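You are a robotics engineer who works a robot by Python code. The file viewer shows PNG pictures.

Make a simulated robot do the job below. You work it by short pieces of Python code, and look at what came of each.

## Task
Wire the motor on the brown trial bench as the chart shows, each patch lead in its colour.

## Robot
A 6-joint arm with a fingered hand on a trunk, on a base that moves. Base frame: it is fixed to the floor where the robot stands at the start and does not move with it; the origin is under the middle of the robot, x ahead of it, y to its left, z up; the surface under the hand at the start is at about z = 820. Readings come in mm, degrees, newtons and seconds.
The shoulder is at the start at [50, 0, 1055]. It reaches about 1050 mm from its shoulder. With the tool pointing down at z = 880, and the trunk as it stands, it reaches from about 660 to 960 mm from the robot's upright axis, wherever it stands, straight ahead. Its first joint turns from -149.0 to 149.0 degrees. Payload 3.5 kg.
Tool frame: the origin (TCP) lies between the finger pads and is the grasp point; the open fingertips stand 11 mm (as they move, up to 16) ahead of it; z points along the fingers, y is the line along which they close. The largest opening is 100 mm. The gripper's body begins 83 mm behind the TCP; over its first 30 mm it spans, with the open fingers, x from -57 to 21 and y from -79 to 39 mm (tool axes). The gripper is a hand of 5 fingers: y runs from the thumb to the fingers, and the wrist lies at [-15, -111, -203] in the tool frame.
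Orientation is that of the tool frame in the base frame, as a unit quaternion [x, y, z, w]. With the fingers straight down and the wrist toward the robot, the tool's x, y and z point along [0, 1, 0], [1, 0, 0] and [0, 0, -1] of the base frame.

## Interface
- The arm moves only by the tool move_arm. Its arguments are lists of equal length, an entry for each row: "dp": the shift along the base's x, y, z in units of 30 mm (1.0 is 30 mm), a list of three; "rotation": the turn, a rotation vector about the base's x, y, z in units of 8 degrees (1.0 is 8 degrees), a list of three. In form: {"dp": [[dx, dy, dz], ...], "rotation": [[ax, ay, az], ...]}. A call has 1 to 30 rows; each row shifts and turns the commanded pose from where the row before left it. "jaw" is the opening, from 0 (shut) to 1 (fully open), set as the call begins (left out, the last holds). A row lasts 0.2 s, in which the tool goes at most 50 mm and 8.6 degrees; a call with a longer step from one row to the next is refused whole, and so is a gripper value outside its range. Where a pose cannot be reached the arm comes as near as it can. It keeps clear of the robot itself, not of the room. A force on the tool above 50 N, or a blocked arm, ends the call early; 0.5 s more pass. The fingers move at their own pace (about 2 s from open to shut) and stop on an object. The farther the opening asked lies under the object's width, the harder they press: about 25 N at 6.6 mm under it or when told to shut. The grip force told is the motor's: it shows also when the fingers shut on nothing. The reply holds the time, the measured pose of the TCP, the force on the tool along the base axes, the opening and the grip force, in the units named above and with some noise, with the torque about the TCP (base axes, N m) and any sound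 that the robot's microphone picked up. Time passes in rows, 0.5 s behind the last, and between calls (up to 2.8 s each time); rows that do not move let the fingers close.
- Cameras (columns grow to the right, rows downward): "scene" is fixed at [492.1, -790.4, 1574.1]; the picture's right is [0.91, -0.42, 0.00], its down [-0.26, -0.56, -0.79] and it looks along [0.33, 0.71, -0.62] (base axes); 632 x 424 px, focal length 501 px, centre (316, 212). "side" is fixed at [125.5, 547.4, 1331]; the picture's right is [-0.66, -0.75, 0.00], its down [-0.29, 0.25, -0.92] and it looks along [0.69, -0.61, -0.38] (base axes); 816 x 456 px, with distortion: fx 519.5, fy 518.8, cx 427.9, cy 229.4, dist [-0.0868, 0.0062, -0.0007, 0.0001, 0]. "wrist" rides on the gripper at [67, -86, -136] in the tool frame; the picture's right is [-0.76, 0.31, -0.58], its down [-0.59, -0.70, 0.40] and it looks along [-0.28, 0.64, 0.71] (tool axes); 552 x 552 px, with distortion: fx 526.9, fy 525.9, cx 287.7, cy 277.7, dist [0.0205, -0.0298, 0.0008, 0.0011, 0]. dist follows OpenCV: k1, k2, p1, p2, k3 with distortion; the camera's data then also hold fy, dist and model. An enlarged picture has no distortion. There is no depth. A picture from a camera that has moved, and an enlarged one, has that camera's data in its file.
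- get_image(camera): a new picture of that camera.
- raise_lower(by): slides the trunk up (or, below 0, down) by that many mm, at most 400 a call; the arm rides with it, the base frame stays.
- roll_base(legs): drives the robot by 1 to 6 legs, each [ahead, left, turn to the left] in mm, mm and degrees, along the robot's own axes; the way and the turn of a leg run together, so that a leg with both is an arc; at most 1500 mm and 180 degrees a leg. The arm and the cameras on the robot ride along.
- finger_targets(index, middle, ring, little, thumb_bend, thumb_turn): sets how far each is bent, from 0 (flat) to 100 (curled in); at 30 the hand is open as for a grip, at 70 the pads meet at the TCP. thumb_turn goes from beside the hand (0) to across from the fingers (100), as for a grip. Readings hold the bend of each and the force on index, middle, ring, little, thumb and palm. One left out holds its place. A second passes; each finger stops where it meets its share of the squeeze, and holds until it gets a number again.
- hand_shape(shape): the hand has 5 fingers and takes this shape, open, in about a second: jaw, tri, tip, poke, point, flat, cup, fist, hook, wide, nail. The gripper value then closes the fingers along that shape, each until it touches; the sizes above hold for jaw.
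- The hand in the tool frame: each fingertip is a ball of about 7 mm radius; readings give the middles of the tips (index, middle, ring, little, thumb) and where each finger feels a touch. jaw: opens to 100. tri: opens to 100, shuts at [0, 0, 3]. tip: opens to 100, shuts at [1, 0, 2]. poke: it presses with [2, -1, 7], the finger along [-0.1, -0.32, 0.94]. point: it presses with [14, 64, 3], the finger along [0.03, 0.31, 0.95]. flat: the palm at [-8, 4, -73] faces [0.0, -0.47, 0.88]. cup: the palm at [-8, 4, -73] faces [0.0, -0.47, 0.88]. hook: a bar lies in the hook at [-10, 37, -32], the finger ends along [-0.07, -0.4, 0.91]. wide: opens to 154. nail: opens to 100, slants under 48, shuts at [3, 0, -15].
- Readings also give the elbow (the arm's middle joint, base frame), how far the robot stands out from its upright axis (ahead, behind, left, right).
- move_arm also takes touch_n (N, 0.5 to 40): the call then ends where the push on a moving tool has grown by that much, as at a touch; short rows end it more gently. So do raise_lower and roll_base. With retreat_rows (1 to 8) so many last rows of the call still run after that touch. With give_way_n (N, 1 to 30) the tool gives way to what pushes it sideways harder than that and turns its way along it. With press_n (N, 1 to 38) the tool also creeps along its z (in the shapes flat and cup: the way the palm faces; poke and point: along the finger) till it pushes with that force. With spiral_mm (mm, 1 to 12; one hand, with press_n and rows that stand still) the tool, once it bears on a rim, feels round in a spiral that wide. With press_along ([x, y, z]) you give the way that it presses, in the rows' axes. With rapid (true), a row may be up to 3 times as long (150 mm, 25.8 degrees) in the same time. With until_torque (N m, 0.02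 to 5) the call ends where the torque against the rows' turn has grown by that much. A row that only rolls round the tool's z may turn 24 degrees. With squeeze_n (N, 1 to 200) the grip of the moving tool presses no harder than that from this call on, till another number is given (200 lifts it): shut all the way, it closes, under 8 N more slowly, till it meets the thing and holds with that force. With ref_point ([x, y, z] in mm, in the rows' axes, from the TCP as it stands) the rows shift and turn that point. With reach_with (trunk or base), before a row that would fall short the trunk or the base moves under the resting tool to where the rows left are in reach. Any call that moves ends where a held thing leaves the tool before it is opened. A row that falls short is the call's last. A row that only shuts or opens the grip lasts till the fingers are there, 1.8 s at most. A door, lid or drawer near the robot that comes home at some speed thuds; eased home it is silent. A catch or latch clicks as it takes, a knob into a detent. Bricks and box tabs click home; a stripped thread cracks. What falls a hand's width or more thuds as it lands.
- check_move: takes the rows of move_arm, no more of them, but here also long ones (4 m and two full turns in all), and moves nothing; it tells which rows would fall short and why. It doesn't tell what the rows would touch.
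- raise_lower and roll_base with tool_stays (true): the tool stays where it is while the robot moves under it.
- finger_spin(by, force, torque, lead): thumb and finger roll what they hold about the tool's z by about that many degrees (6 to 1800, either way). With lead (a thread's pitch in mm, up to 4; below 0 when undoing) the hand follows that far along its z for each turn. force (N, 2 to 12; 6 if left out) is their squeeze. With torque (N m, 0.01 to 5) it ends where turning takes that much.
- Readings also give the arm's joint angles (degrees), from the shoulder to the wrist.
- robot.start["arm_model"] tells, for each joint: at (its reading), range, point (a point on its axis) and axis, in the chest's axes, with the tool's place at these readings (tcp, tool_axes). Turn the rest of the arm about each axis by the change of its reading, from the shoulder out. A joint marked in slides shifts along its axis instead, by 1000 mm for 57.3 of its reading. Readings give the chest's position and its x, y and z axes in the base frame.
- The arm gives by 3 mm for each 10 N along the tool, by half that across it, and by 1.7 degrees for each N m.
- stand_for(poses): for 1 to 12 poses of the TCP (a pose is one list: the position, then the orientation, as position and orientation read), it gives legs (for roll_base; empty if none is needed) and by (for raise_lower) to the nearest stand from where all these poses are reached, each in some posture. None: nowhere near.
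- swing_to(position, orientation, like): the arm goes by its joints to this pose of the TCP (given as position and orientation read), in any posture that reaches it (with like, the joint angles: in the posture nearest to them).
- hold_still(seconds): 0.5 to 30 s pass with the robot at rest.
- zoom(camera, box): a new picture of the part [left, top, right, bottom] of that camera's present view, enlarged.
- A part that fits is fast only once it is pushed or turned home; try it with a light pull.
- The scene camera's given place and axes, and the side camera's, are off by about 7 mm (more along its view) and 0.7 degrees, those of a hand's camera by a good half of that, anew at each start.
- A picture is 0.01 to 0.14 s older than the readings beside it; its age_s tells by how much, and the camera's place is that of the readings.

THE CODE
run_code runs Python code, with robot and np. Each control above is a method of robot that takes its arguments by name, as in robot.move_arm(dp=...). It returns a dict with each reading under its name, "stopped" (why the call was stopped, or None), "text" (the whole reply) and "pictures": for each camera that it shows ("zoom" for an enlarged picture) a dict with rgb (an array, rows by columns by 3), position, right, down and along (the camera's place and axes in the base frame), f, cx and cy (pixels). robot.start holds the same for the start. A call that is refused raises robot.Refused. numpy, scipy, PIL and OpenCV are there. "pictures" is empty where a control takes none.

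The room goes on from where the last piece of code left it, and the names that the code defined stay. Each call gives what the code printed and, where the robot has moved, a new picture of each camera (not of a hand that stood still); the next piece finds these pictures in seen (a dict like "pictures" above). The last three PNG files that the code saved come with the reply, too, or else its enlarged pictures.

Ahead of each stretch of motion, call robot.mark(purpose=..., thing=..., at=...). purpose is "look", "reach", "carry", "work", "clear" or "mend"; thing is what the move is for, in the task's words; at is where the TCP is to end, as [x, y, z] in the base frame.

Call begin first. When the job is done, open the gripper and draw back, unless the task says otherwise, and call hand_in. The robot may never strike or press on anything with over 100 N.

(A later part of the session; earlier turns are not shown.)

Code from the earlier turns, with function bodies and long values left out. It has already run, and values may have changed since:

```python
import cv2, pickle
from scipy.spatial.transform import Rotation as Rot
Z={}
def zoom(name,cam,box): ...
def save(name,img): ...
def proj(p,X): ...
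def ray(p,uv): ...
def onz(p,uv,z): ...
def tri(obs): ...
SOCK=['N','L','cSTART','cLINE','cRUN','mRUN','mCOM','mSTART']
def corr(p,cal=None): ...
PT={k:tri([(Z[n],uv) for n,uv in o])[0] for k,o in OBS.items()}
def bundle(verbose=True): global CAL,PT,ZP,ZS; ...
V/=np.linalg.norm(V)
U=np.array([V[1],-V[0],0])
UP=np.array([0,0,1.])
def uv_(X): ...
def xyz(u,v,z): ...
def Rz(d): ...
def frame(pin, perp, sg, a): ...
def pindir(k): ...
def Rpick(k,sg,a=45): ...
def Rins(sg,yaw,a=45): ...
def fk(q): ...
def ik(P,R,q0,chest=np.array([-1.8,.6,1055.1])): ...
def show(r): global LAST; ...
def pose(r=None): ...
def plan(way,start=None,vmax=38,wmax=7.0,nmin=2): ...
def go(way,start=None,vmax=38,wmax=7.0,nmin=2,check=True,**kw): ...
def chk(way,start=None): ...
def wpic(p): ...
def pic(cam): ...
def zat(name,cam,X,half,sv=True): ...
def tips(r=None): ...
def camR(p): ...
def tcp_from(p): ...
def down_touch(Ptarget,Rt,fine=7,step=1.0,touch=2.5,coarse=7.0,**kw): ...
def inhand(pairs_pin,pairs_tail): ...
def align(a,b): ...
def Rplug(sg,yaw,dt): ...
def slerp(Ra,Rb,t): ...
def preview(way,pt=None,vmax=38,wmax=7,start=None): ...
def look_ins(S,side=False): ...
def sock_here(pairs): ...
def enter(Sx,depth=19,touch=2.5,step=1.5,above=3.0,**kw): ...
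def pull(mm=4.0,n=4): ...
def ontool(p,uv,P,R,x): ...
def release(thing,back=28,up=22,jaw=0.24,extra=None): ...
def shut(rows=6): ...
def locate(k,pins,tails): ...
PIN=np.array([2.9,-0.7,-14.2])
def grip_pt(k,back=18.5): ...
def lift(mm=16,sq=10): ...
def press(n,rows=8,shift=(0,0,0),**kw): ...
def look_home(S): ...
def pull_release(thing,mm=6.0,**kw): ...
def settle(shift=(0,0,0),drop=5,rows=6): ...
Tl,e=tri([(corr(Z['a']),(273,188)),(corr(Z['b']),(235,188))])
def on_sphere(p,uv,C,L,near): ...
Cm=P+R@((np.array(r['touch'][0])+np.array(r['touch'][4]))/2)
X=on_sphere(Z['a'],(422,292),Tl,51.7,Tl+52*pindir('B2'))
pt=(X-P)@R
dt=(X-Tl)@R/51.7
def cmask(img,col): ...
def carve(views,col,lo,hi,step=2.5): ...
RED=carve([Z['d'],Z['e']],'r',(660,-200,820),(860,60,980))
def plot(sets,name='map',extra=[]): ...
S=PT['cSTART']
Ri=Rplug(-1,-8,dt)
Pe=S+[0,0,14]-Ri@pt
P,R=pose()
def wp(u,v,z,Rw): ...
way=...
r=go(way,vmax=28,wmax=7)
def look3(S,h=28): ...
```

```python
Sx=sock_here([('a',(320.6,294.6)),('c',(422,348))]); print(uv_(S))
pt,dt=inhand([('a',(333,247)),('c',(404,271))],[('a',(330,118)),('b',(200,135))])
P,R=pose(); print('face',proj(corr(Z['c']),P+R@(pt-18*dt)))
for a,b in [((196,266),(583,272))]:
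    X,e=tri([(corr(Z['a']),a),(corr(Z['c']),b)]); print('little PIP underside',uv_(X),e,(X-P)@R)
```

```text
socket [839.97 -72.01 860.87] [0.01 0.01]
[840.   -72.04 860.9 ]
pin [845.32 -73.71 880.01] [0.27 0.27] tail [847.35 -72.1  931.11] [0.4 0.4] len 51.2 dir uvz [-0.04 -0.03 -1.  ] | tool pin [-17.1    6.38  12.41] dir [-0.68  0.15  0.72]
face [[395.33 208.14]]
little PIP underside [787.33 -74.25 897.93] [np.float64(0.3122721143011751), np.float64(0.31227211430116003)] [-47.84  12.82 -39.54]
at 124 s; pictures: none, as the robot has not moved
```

```python
def enter(Sx,depth=19,touch=3,step=1.5,above=3.0,aim=None,**kw):
    aim=-UP if aim is None else aim/np.linalg.norm(aim)
    P,R=pose(); Rt=align(R@dt,aim)@R; Pa=Sx+[0,0,above]-Rt@pt
    d=Pa-P; rv=np.degrees(Rot.from_matrix(Rt@R.T).as_rotvec())
    n=int(max(3,np.ceil(np.linalg.norm(d)/4),np.ceil(np.linalg.norm(rv)/2.5)))
    dp=[];dr=[];Pp,Rp=P,R; tip0=P+R@pt; tip1=Sx+[0,0,above]
    for i in range(1,n+1):
        f=min(1,i/(n-1)); Rn=slerp(R,Rt,f); tip=tip0+(tip1-tip0)*np.array([f,f,i/n]); Pn=tip-Rn@pt
        dp.append(Pn-Pp); dr.append(np.degrees(Rot.from_matrix(Rn@Rp.T).as_rotvec())); Pp,Rp=Pn,Rn
    m=int(np.ceil((above+depth)/step)); dp+=[np.array([0,0,-(above+depth)/m])]*m; dr+=[np.zeros(3)]*m
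    r=show(robot.move_arm(dp=(np.array(dp)/30).tolist(),rotation=(np.array(dr)/8).tolist(),touch_n=touch,**kw))
    P,R=pose(); print('   pin vs socket',uv_(P+R@pt-Sx),'touch',r.get('touch'),[l for l in r['text'].split('\n') if 'heard' in l]); return r
robot.mark(purpose='work',thing='blue patch lead into CAPACITOR START',at=(pose()[0]+xyz(-5,2,-37)).tolist())
r=enter(Sx,aim=xyz(-0.035,-0.015,-1))
look3(S,20)
```

```text
t 127.7 stop stopped in row 14: the force on the tool changed by as much as was asked; the commanded pose now lies on the row's line, as far along as the tool got P [830.9, 168.7, 875.5] q [0.933, 0.046, 0.347, -0.086] F [0.4, -0.2, -1.2] M [-0.03, 0.0, 0.02] w 5.2 gf 9.3
   ff [10.5, 0.0, 0.1, 0.0, 10.3, 0.0] tips [[3.7, 9.0, -15.6], [-8.5, -15.3, -49.1], [-22.6, -20.6, -54.4], [-31.9, -18.3, -62.4], [2.8, -11.6, -14.4]] J [-20.8, 83.1, 0.0, 11.0, -45.1, -61.4, 134.0] chest [-0.6, 0.8, 1112.5]
   pin vs socket [-0.12 -1.1  -6.63] touch [[3.9, 5.3, -13.9], None, None, None, [4.3, -6.6, -12.4]] []
a sock,pin,tail [[318.5, 258.6], [320.8, 275.5], [317.2, 149.8]]
b sock,pin,tail [[288.4, 340.8], [294.1, 353.2], [242.7, 172.9]]
c sock,pin,tail [[417.2, 294.2], [422.6, 315.6], [398.6, 131.3]]
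at 128 s; pictures: scene, wrist, side, a.png, b.png, c.png
```

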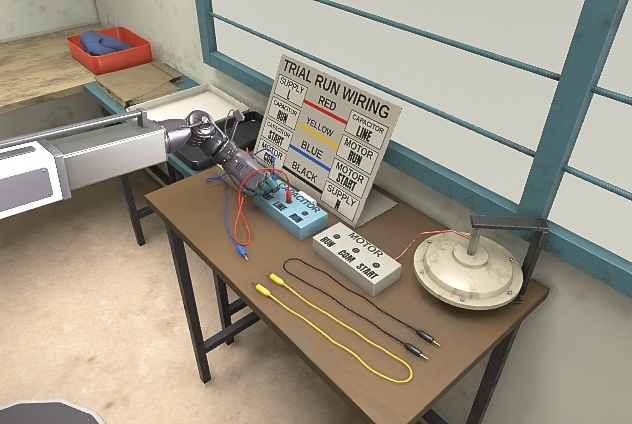

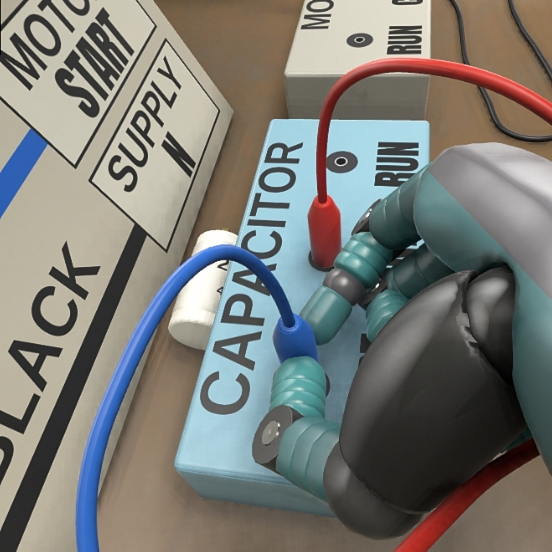

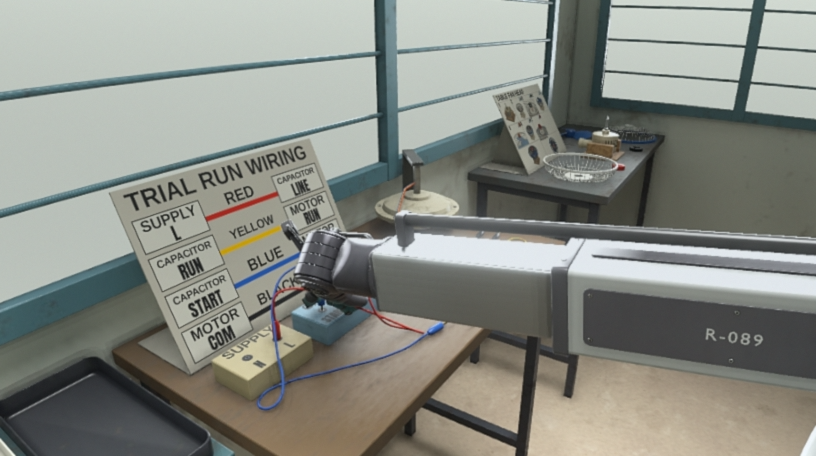

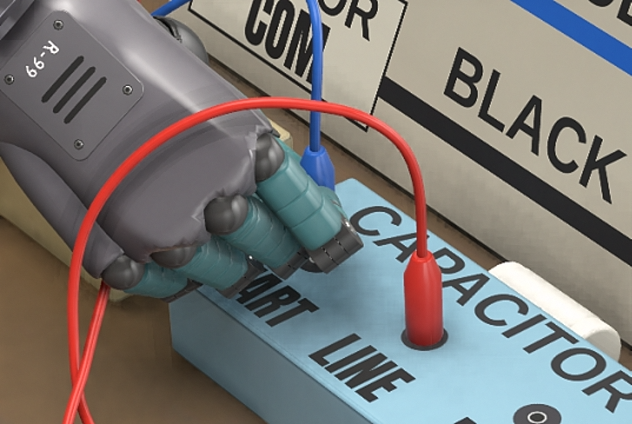

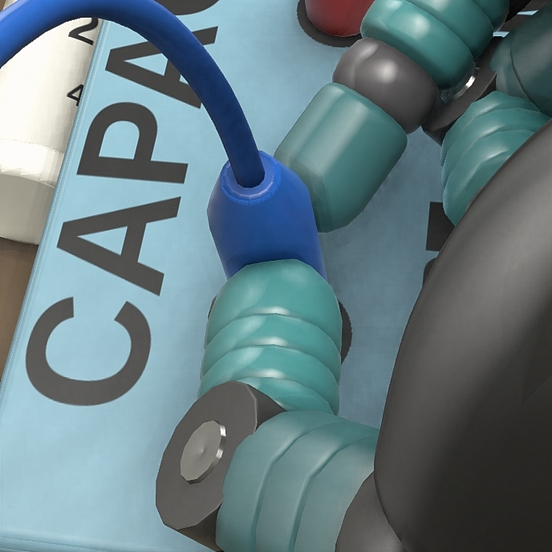

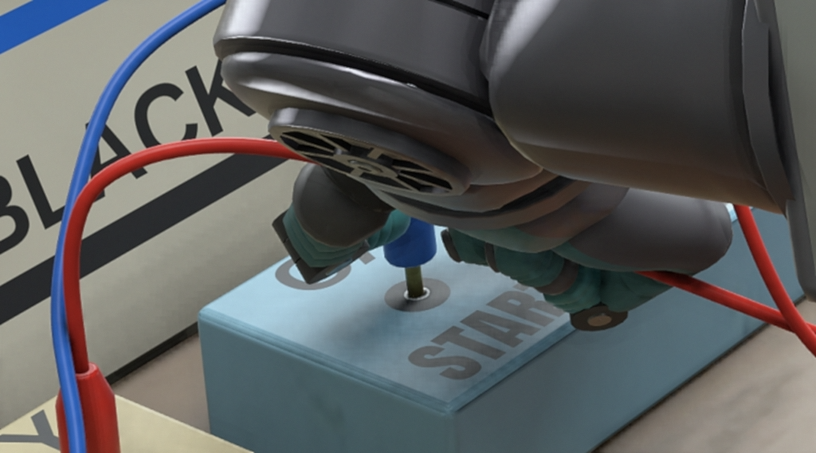

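```python
r=press(16,rows=11,shift=xyz(.5,.5,0),squeeze_n=20)
look3(S,15)
```

```text
t 130.2 stop None P [827.1, 167.2, 863.8] q [0.932, 0.045, 0.349, -0.087] F [-7.0, -2.9, 10.5] M [0.04, -0.05, -0.02] w 5.0 gf 20.2
   ff [22.3, 0.1, 0.1, 0.1, 20.1, 0.0] tips [[5.1, 8.5, -16.7], [-8.5, -15.3, -49.1], [-23.0, -18.9, -55.1], [-31.9, -18.3, -62.4], [3.3, -12.5, -13.9]] J [-20.8, 81.9, 0.0, 11.0, -45.6, -60.4, 135.2] chest [-1.9, 1.1, 1111.5]
   dz -11.7 pin vs socket [ -4.09  -1.44 -18.36] touch [[7.5, 5.7, -11.1], None, None, None, [6.5, -6.9, -8.4]] ['mean force: [-2.83, -1.98, 10.79]']
a sock,pin,tail [[317.8, 247.2], [313.2, 295.7], [309.0, 171.6]]
b sock,pin,tail [[288.5, 329.2], [330.4, 379.0], [280.4, 196.5]]
c sock,pin,tail [[415.9, 276.8], [437.6, 342.3], [415.1, 159.9]]
at 130 s; pictures: scene, wrist, side, a.png, b.png, c.png
```

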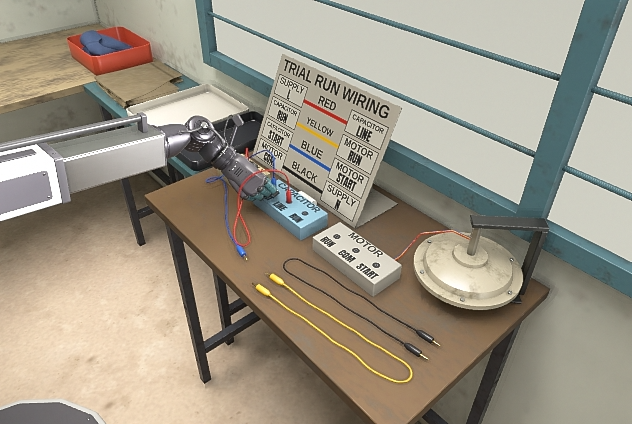

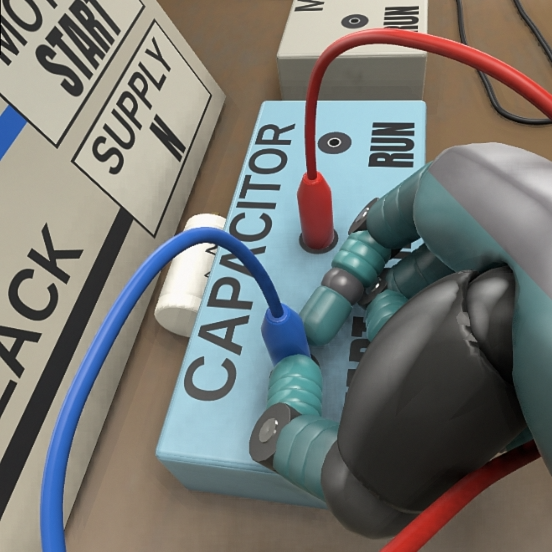

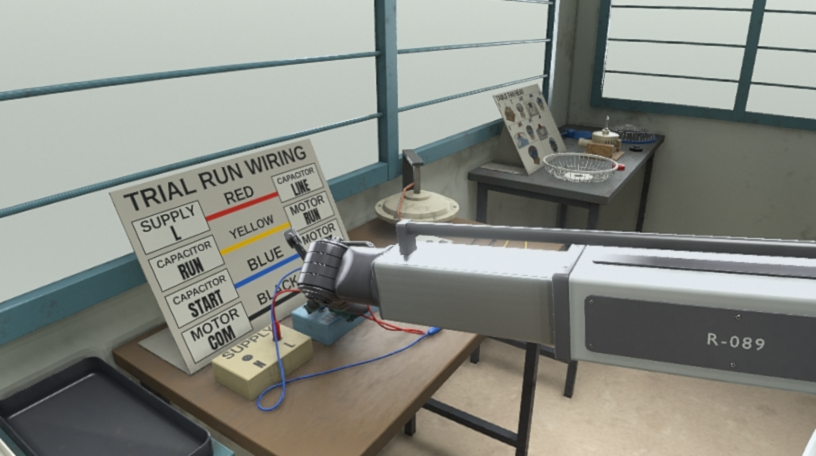

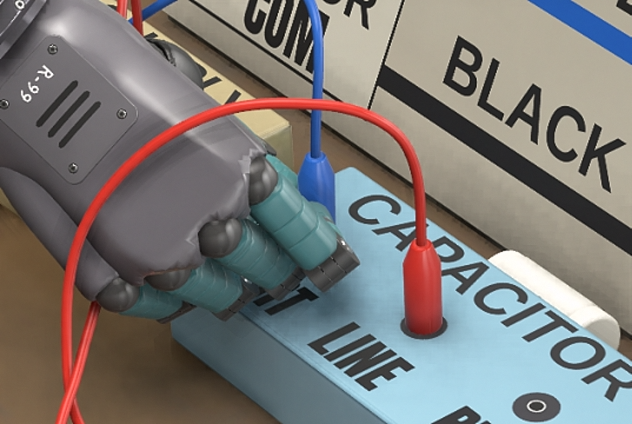

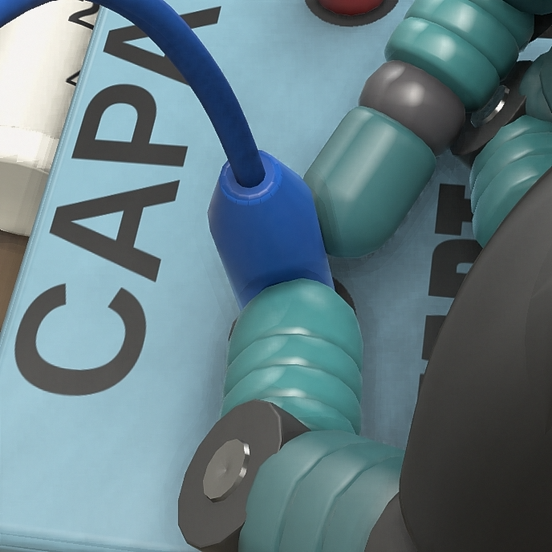

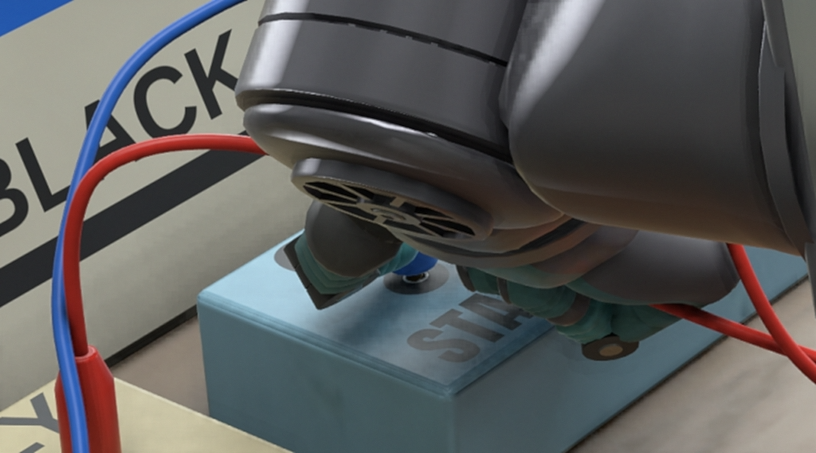

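```python
PINC=np.array([3.7,-0.9,-15.0])
P,R=pose(); Tl,e=tri([(corr(Z['a']),(316,158)),(corr(Z['b']),(248,176))]); print('tail',uv_(Tl),e,'pinch',uv_(P+R@PINC))
robot.mark(purpose='mend',thing='blue patch lead in CAPACITOR START',at=(P+[3,0,22]).tolist())
# the commanded pose lies about 5 mm deeper and 3 mm further than the measured one under this load
tgt=np.array([Sx[0],Sx[1],Tl[2]-2.0]); d=tgt-(P+R@PINC)+xyz(-3.0,-.5,5.0); print(uv_(d))
w=np.array([.1,.12,.26,.3,.22]); dp=np.outer(w,d); dp[:2,:2]=0; dp[2:,:2]=np.outer([.3,.4,.3],d[:2])
r=show(robot.move_arm(dp=(dp/30).tolist(),rotation=[[0,0,0]]*len(dp),jaw=0.17))
P,R=pose(); print('pinch',uv_(P+R@PINC),[uv_(t) for t in tips()[[0,4]]])
look3(S,30)
```

```text
tail [840.79 -72.62 898.62] [np.float64(0.013947930585901092), np.float64(0.013947930585983103)] pinch [833.63 -70.38 877.47]
[ 3.34 -2.13 24.15]
t 131.8 stop None P [833.5, 169.4, 882.5] q [0.933, 0.045, 0.346, -0.086] F [0.9, -0.5, 1.3] M [-0.01, 0.03, 0.0] w 18.5 gf 0.2
   ff [0.1, 0.0, 0.1, 0.0, 0.1, 0.0] tips [[2.9, 16.1, -13.8], [-9.1, -12.3, -32.0], [-24.1, -17.3, -40.7], [-33.1, -16.3, -49.3], [3.3, -17.4, -14.7]] J [-20.8, 83.7, 0.0, 11.2, -44.8, -61.7, 133.5] chest [-1.2, 2.0, 1112.3]
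pinch [840.48 -70.05 896.22] [array([838.38, -86.59, 892.6 ]), array([842.64, -53.77, 897.87])]
a sock,pin,tail [[319.9, 282.6], [327.4, 280.5], [324.2, 154.0]]
b sock,pin,tail [[291.1, 373.2], [275.0, 363.5], [224.1, 179.1]]
c sock,pin,tail [[420.4, 330.2], [415.8, 324.2], [391.4, 138.6]]
at 132 s; pictures: scene, wrist, side, a.png, b.png, c.png
```

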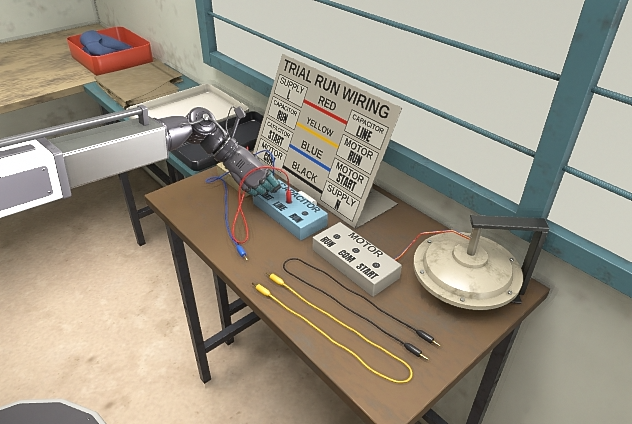

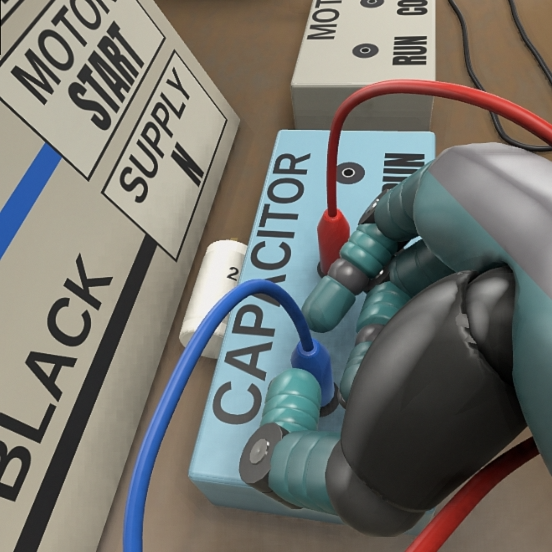

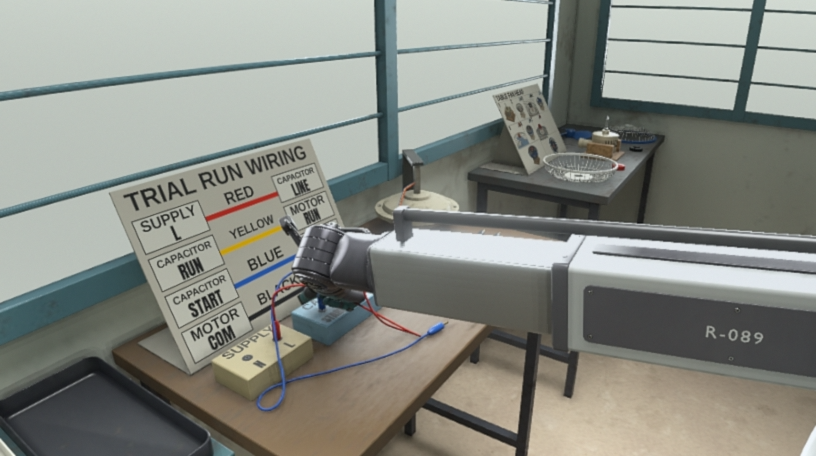

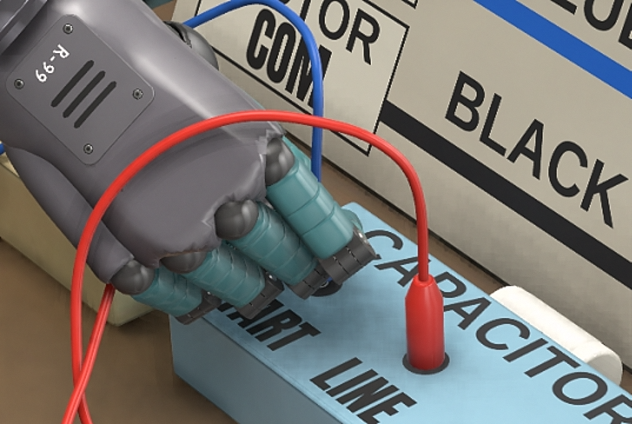

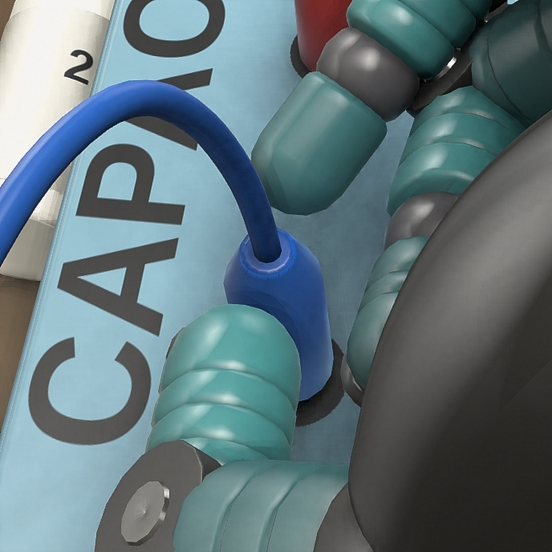

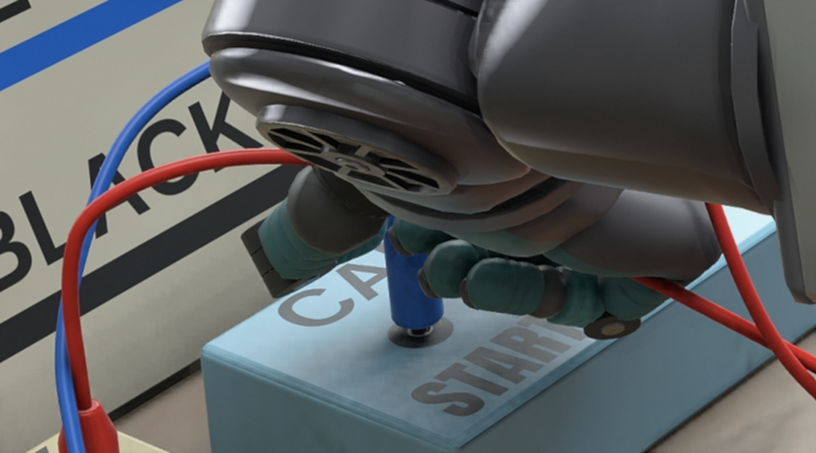

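```python
P,R=pose(); Tn=onz(corr(Z['b']),(266,258),Tl[2]); print('tail now',uv_(Tn),(Tn-P)@R,'socket by wrist',uv_(onz(corr(Z['b']),(293,378),ZS)))
y=R[:,1]; yh=np.array([y[0],y[1],0]); yh/=np.linalg.norm(yh); Rt=align(y,yh)@R
tgt=np.array([Tn[0],Tn[1],Tl[2]-2.5]); tgt[:2]=.5*(tgt[:2]+Sx[:2])
print('target',uv_(tgt),'now',uv_(P+R@PINC))
Pt=tgt-Rt@PINC
dp,dr=plan([(Pt,Rt)],None,5,3); dp+=[[0,0,0]]*3; dr+=[[0,0,0]]*3
r=show(robot.move_arm(dp=dp,rotation=dr,jaw=0.0,squeeze_n=6)); print(r.get('touch'),r.get('mean force'))
P,R=pose(); print('pinch',uv_(P+R@PINC),[uv_(t) for t in tips()[[0,4]]])
look3(S,30)
```

```text
tail now [840.5  -70.47 898.62] [  5.36  -0.8  -16.78] socket by wrist [839.65 -71.33 860.93]
target [840.23 -71.24 896.12] now [840.48 -70.05 896.22]
t 133.9 stop None P [833.5, 165.2, 883.2] q [0.933, 0.067, 0.352, -0.028] F [0.9, 2.3, 1.4] M [0.04, 0.0, 0.03] w 3.2 gf 6.5
   ff [6.6, 0.1, 0.0, 0.1, 8.9, 0.1] tips [[2.9, 9.4, -15.1], [-8.6, -15.8, -45.7], [-23.5, -19.5, -51.9], [-30.4, -17.1, -60.4], [3.6, -12.6, -14.0]] J [-22.0, 82.7, 0.0, 11.4, -51.9, -63.6, 134.4] chest [-1.3, 2.2, 1112.4]
[[2.1, 4.8, -12.0], None, None, None, [0.0, -5.7, -7.3]] [-0.45, 2.0, 0.65]
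pinch [839.52 -72.38 896.91] [array([837.44, -82.49, 896.4 ]), array([841.7 , -60.87, 896.15])]
a sock,pin,tail [[319.9, 282.6], [335.4, 287.4], [322.9, 153.1]]
b sock,pin,tail [[285.0, 393.7], [285.3, 340.4], [236.5, 156.5]]
c sock,pin,tail [[420.4, 330.2], [438.2, 309.6], [394.0, 136.1]]
at 134 s; pictures: scene, wrist, side, a.png, b.png, c.png
```

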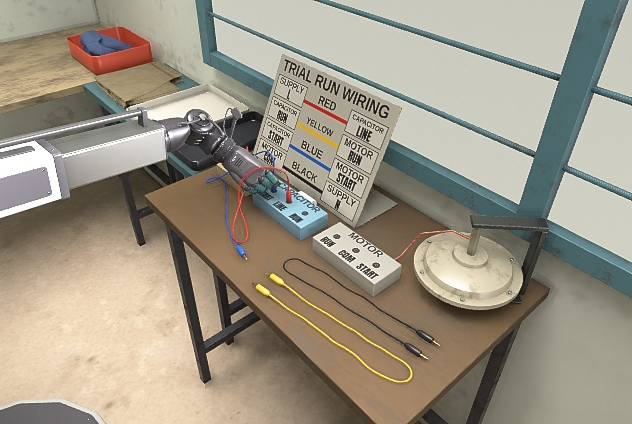

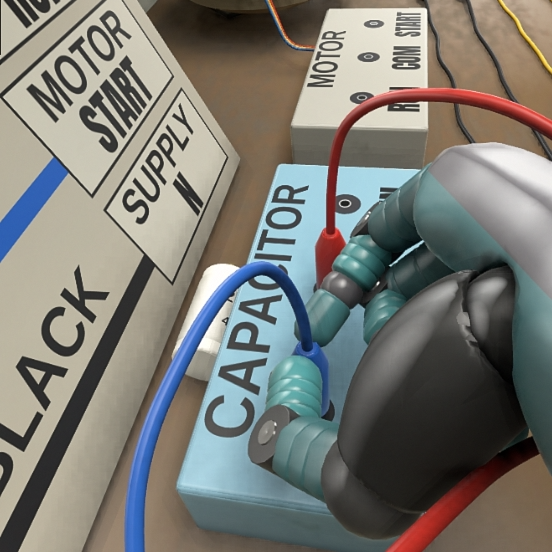

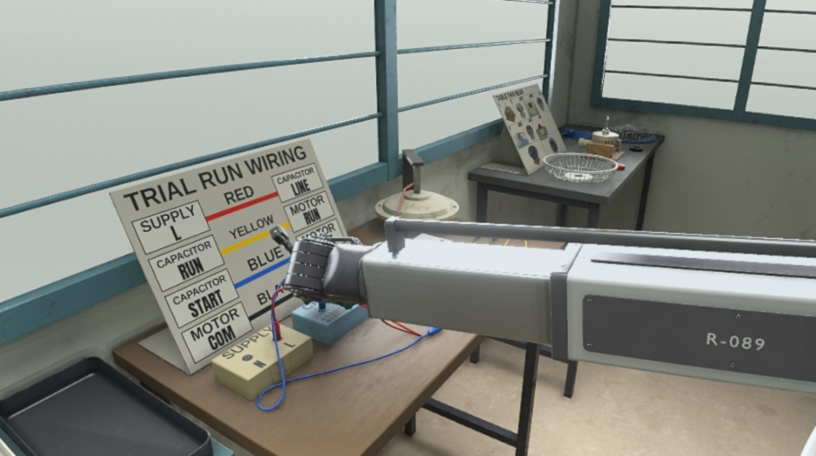

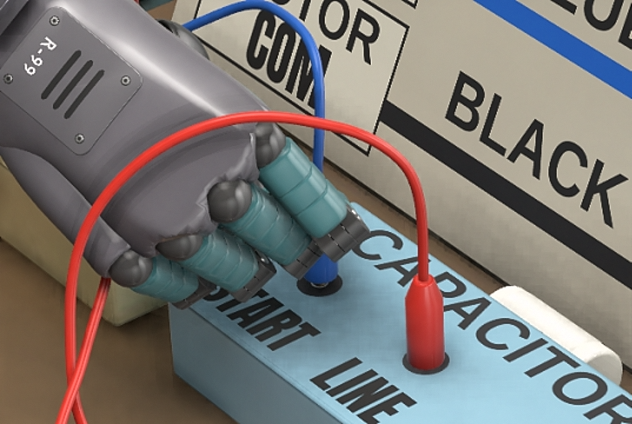

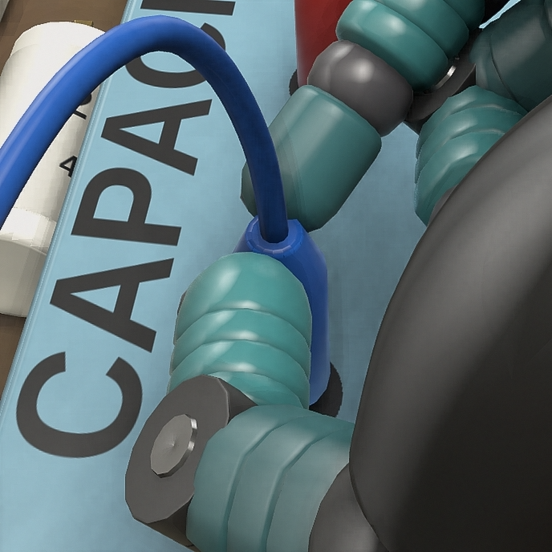

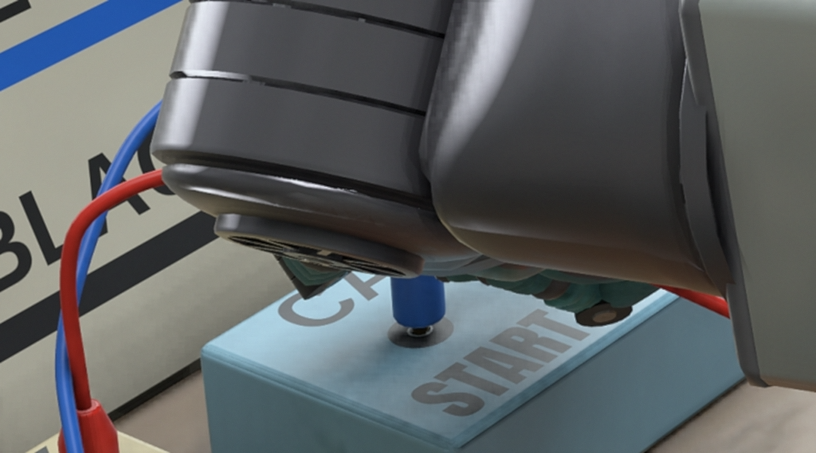

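```python
robot.mark(purpose='work',thing='blue patch lead into CAPACITOR START',at=(pose()[0]+[0,0,-6]).tolist())
r=press(15,rows=8,shift=xyz(.3,.8,0),squeeze_n=18)
P,R=pose(); print('pinch',uv_(P+R@PINC))
look3(S,20)
```

```text
t 135.7 stop None P [835.6, 165.0, 878.7] q [0.933, 0.068, 0.352, -0.026] F [4.7, -1.6, 13.2] M [-0.04, 0.15, 0.02] w 1.5 gf 18.5
   ff [23.8, 0.0, 0.0, 0.0, 19.3, 0.1] tips [[4.6, 7.7, -17.2], [-7.8, -15.5, -49.1], [-23.2, -20.2, -54.9], [-31.6, -16.9, -61.9], [4.5, -10.4, -14.7]] J [-22.1, 82.2, 0.0, 11.6, -52.6, -63.4, 134.9] chest [-1.0, 1.6, 1111.8]
   dz -4.5 pin vs socket [ 2.99 -8.62 -2.79] touch [[2.1, 3.1, -12.6], None, None, None, [2.2, -7.6, -14.8]] ['mean force: [5.07, -0.51, 12.76]']
pinch [841.49 -73.11 892.41]
a sock,pin,tail [[318.5, 258.6], [340.4, 272.8], [327.8, 138.8]]
b sock,pin,tail [[282.5, 354.8], [271.8, 310.2], [217.8, 125.7]]
c sock,pin,tail [[417.2, 294.2], [432.9, 285.4], [388.1, 113.6]]
at 136 s; pictures: scene, wrist, side, a.png, b.png, c.png
```

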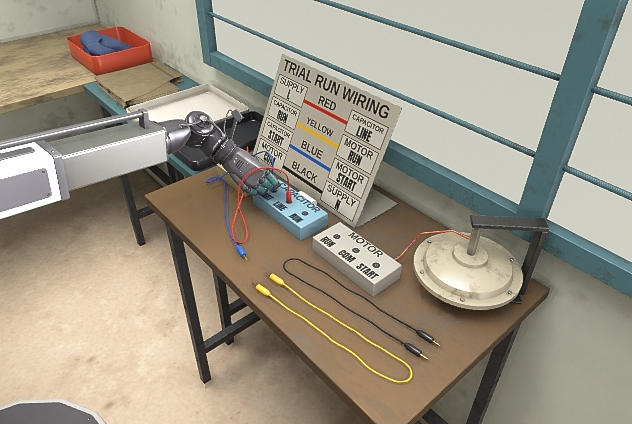

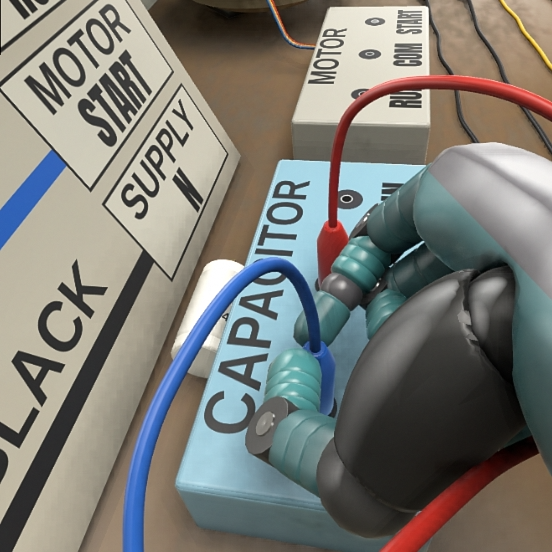

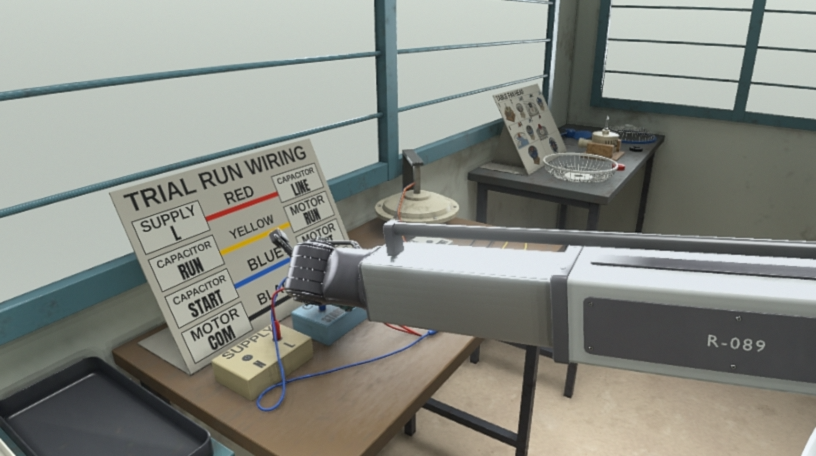

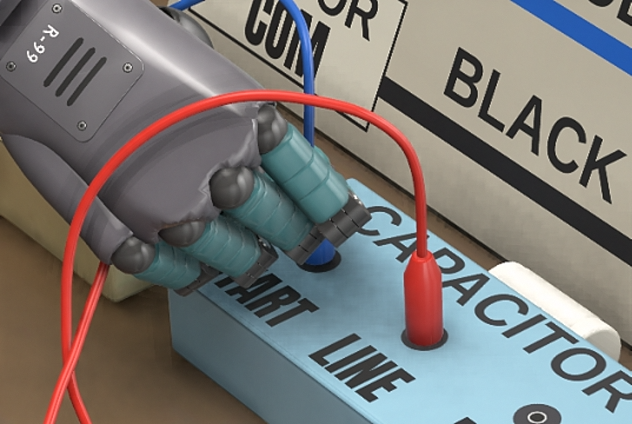

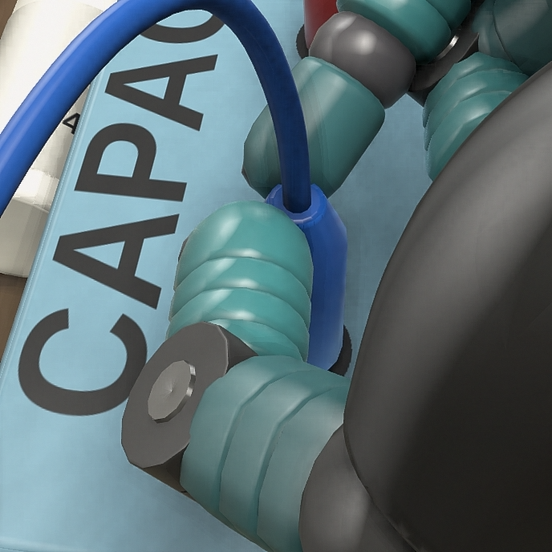

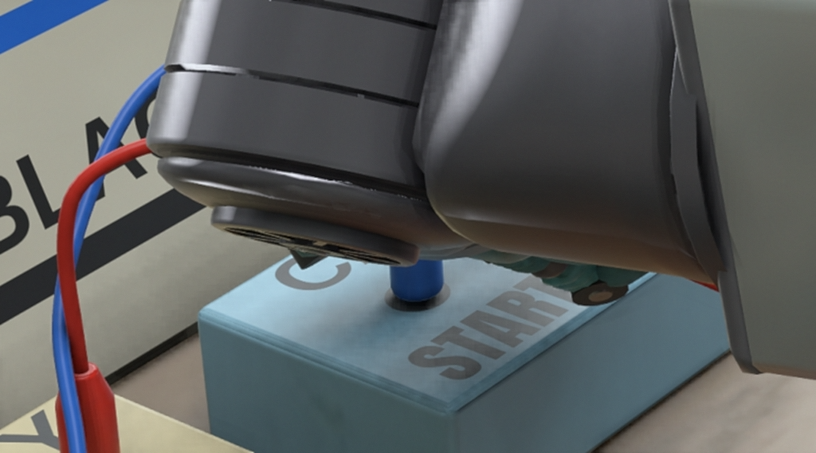

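```python
r=press(18,rows=5,shift=np.array([1.3,-0.3,0]),squeeze_n=20)
P,R=pose(); print('pinch',uv_(P+R@PINC))
look3(S,20)
```

```text
t 136.8 stop None P [835.0, 166.2, 875.8] q [0.933, 0.068, 0.352, -0.026] F [4.1, 0.2, 18.6] M [-0.06, 0.16, -0.01] w 1.6 gf 19.7
   ff [25.8, 0.1, 0.1, 0.1, 23.1, 0.1] tips [[4.6, 7.7, -17.2], [-7.8, -15.5, -49.1], [-23.2, -20.2, -54.9], [-31.6, -16.9, -61.9], [4.8, -10.2, -15.5]] J [-22.0, 82.0, 0.0, 11.6, -52.7, -63.3, 135.1] chest [-2.0, 0.7, 1112.8]
   dz -2.9 pin vs socket [ 2.75 -7.31 -5.69] touch [[1.9, 3.4, -12.9], None, None, None, [2.8, -5.1, -14.4]] ['mean force: [2.97, -0.04, 17.06]', 'heard: snap']
pinch [841.25 -71.79 889.51]
a sock,pin,tail [[318.5, 258.6], [337.9, 278.1], [325.2, 144.5]]
b sock,pin,tail [[282.5, 357.1], [273.0, 331.6], [219.3, 147.0]]
c sock,pin,tail [[417.2, 294.2], [430.9, 298.0], [386.0, 126.5]]
at 137 s; pictures: scene, wrist, side, a.png, b.png, c.png
```

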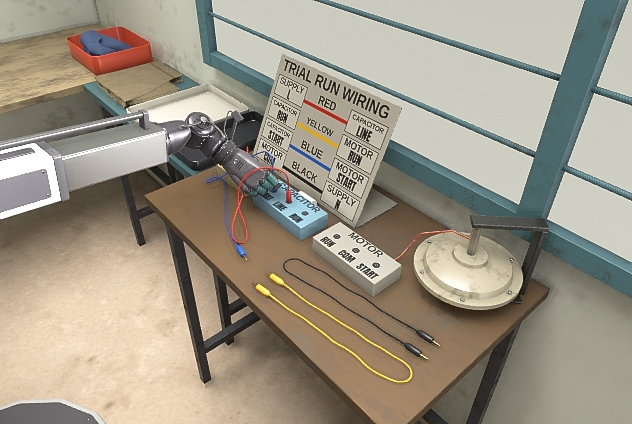

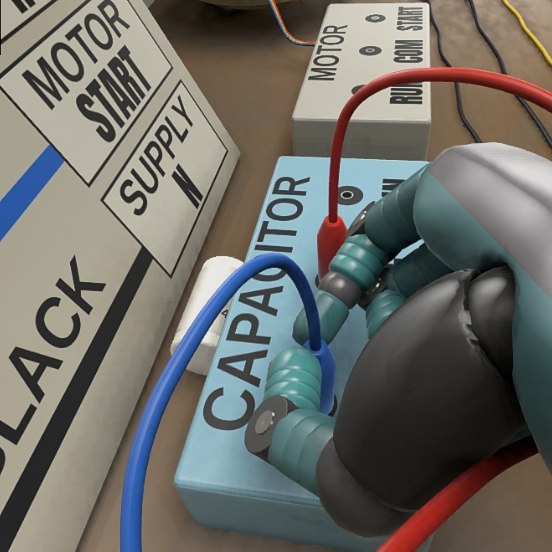

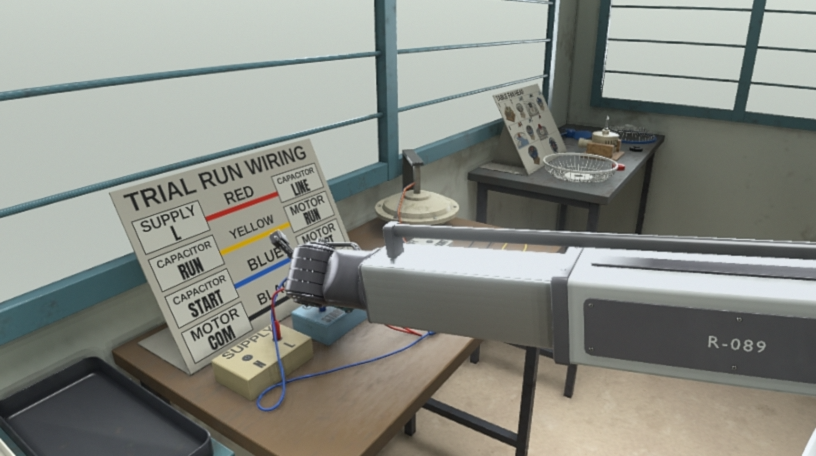

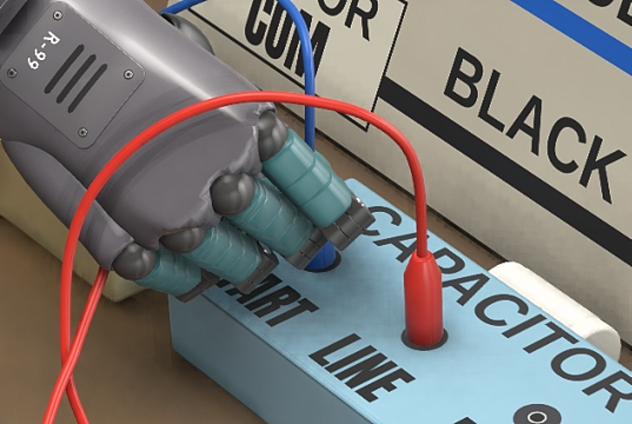

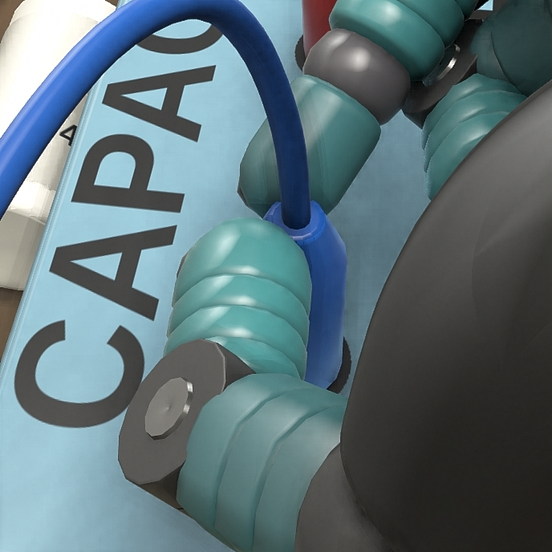

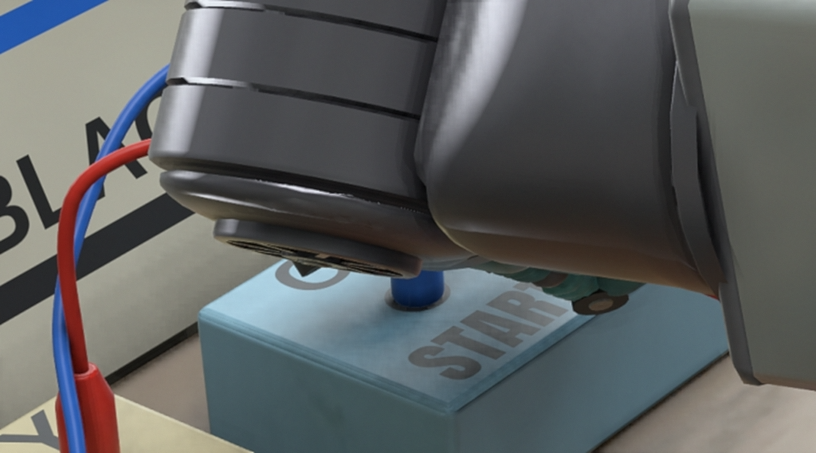

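```python
r=pull(9.5,5); print(r.get('touch'))
zat('c','side',S+[0,0,20],25)
```

```text
t 138.9 stop None P [838.5, 165.9, 878.7] q [0.933, 0.068, 0.351, -0.025] F [7.9, 4.2, 4.0] M [-0.05, 0.13, -0.06] w 0.1 gf 19.9
   ff [0.0, 0.0, 0.1, 0.0, 19.5, 0.1] tips [[5.3, 2.2, -17.6], [-7.8, -15.5, -49.1], [-23.2, -20.2, -54.9], [-31.6, -16.9, -61.9], [4.6, -5.8, -15.9]] J [-22.0, 82.5, 0.0, 11.7, -52.3, -63.6, 134.5] chest [-0.3, 1.8, 1112.1]
   dz 2.9 ['mean force: [7.93, 3.26, 3.72]']
[None, None, None, None, [3.7, -2.3, -14.5]]
at 139 s; pictures: scene, wrist, side, c.png
```

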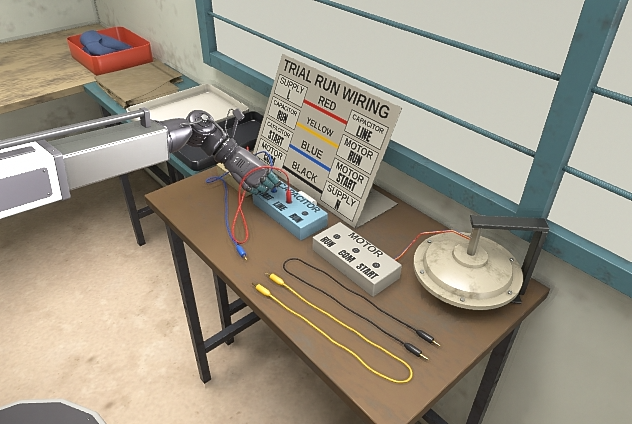

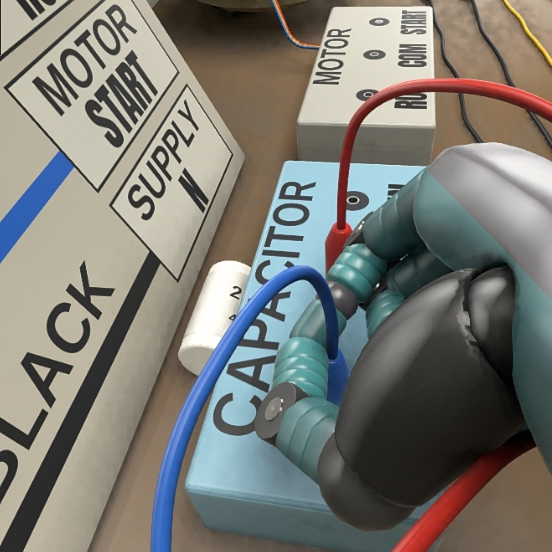

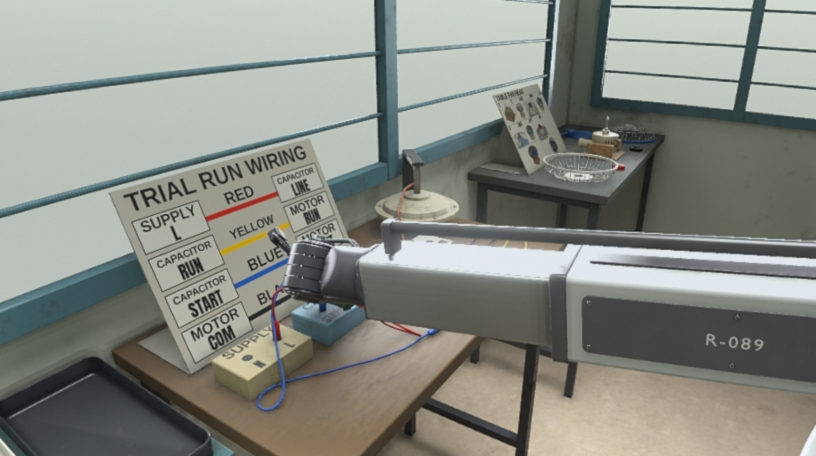

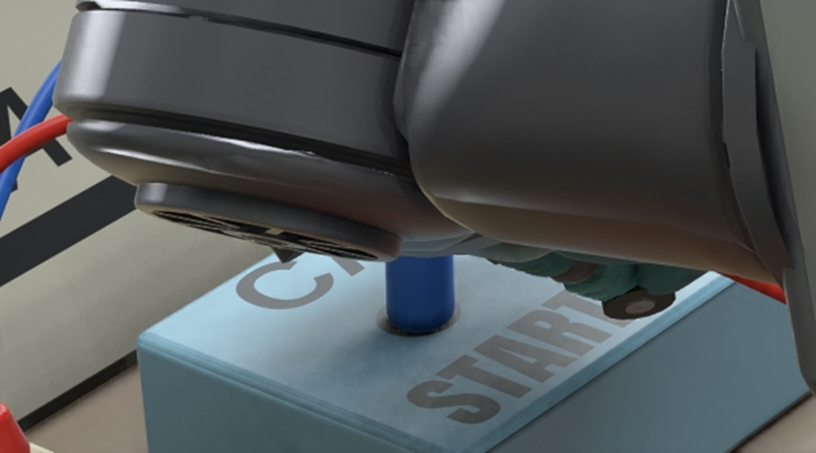

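```python
P,R=pose(); print(uv_(P+R@PINC))
robot.mark(purpose='work',thing='blue patch lead in CAPACITOR START, light pull',at=(P+[-4,0,-10]).tolist())
cmd=P-np.array([8,3.3,3.7])*np.array([.22,.2,.3])   # where the arm will spring to once unloaded
tgt=np.array([Sx[0],Sx[1],881.0])-R@PINC; d=tgt-cmd; print(uv_(d))
dp=np.array([[0,0,0],[d[0]*.5,d[1]*.5,0],[d[0]*.5,d[1]*.5,d[2]*.3],[0,0,d[2]*.4],[0,0,d[2]*.3]])
r=show(robot.move_arm(dp=(dp/30).tolist(),rotation=[[0,0,0]]*len(dp),jaw=0.18))
P,R=pose(); print('pinch',uv_(P+R@PINC)); d=np.array([Sx[0],Sx[1],0])-(P+R@PINC); d[2]=0
r=show(robot.move_arm(dp=[(d/30).tolist()]+[[0,0,0]]*3,rotation=[[0,0,0]]*4,jaw=0.0,squeeze_n=11)); print(r.get('touch'),r.get('mean force'))
zat('b','wrist',S+[0,0,20],100); zat('c','side',S+[0,0,20],25)
```

```text
[844.56 -73.03 892.42]
[ -2.71   1.16 -10.31]
t 141.6 stop None P [835.3, 165.1, 867.7] q [0.933, 0.069, 0.353, -0.025] F [2.1, -0.5, -0.3] M [0.02, 0.03, -0.02] w 18.2 gf 0.1
   ff [0.0, 0.0, 0.1, 0.0, 0.0, 0.0] tips [[3.2, 16.0, -14.5], [-8.7, -12.7, -32.3], [-24.8, -17.1, -40.8], [-32.4, -16.1, -49.0], [2.9, -17.3, -15.5]] J [-22.1, 81.5, 0.0, 11.5, -52.8, -63.0, 135.6] chest [-0.7, 1.5, 1112.0]
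pinch [841.21 -72.89 881.39]
t 142.9 stop None P [831.1, 167.2, 866.9] q [0.933, 0.068, 0.352, -0.026] F [-1.5, 1.7, 0.2] M [0.04, 0.01, -0.01] w 7.1 gf 10.8
   ff [9.2, 0.2, 0.0, 0.0, 11.5, 0.0] tips [[3.8, 9.8, -15.3], [-9.2, -14.7, -37.8], [-22.8, -18.0, -47.1], [-32.4, -17.3, -55.6], [3.1, -12.0, -14.7]] J [-22.3, 81.4, 0.0, 11.4, -52.7, -63.0, 135.7] chest [-0.8, 1.6, 1112.0]
[[5.4, 6.7, -15.0], None, None, None, [1.4, -7.4, -9.0]] [-0.44, 0.6, 0.18]
at 143 s; pictures: scene, wrist, side, b.png, c.png
```

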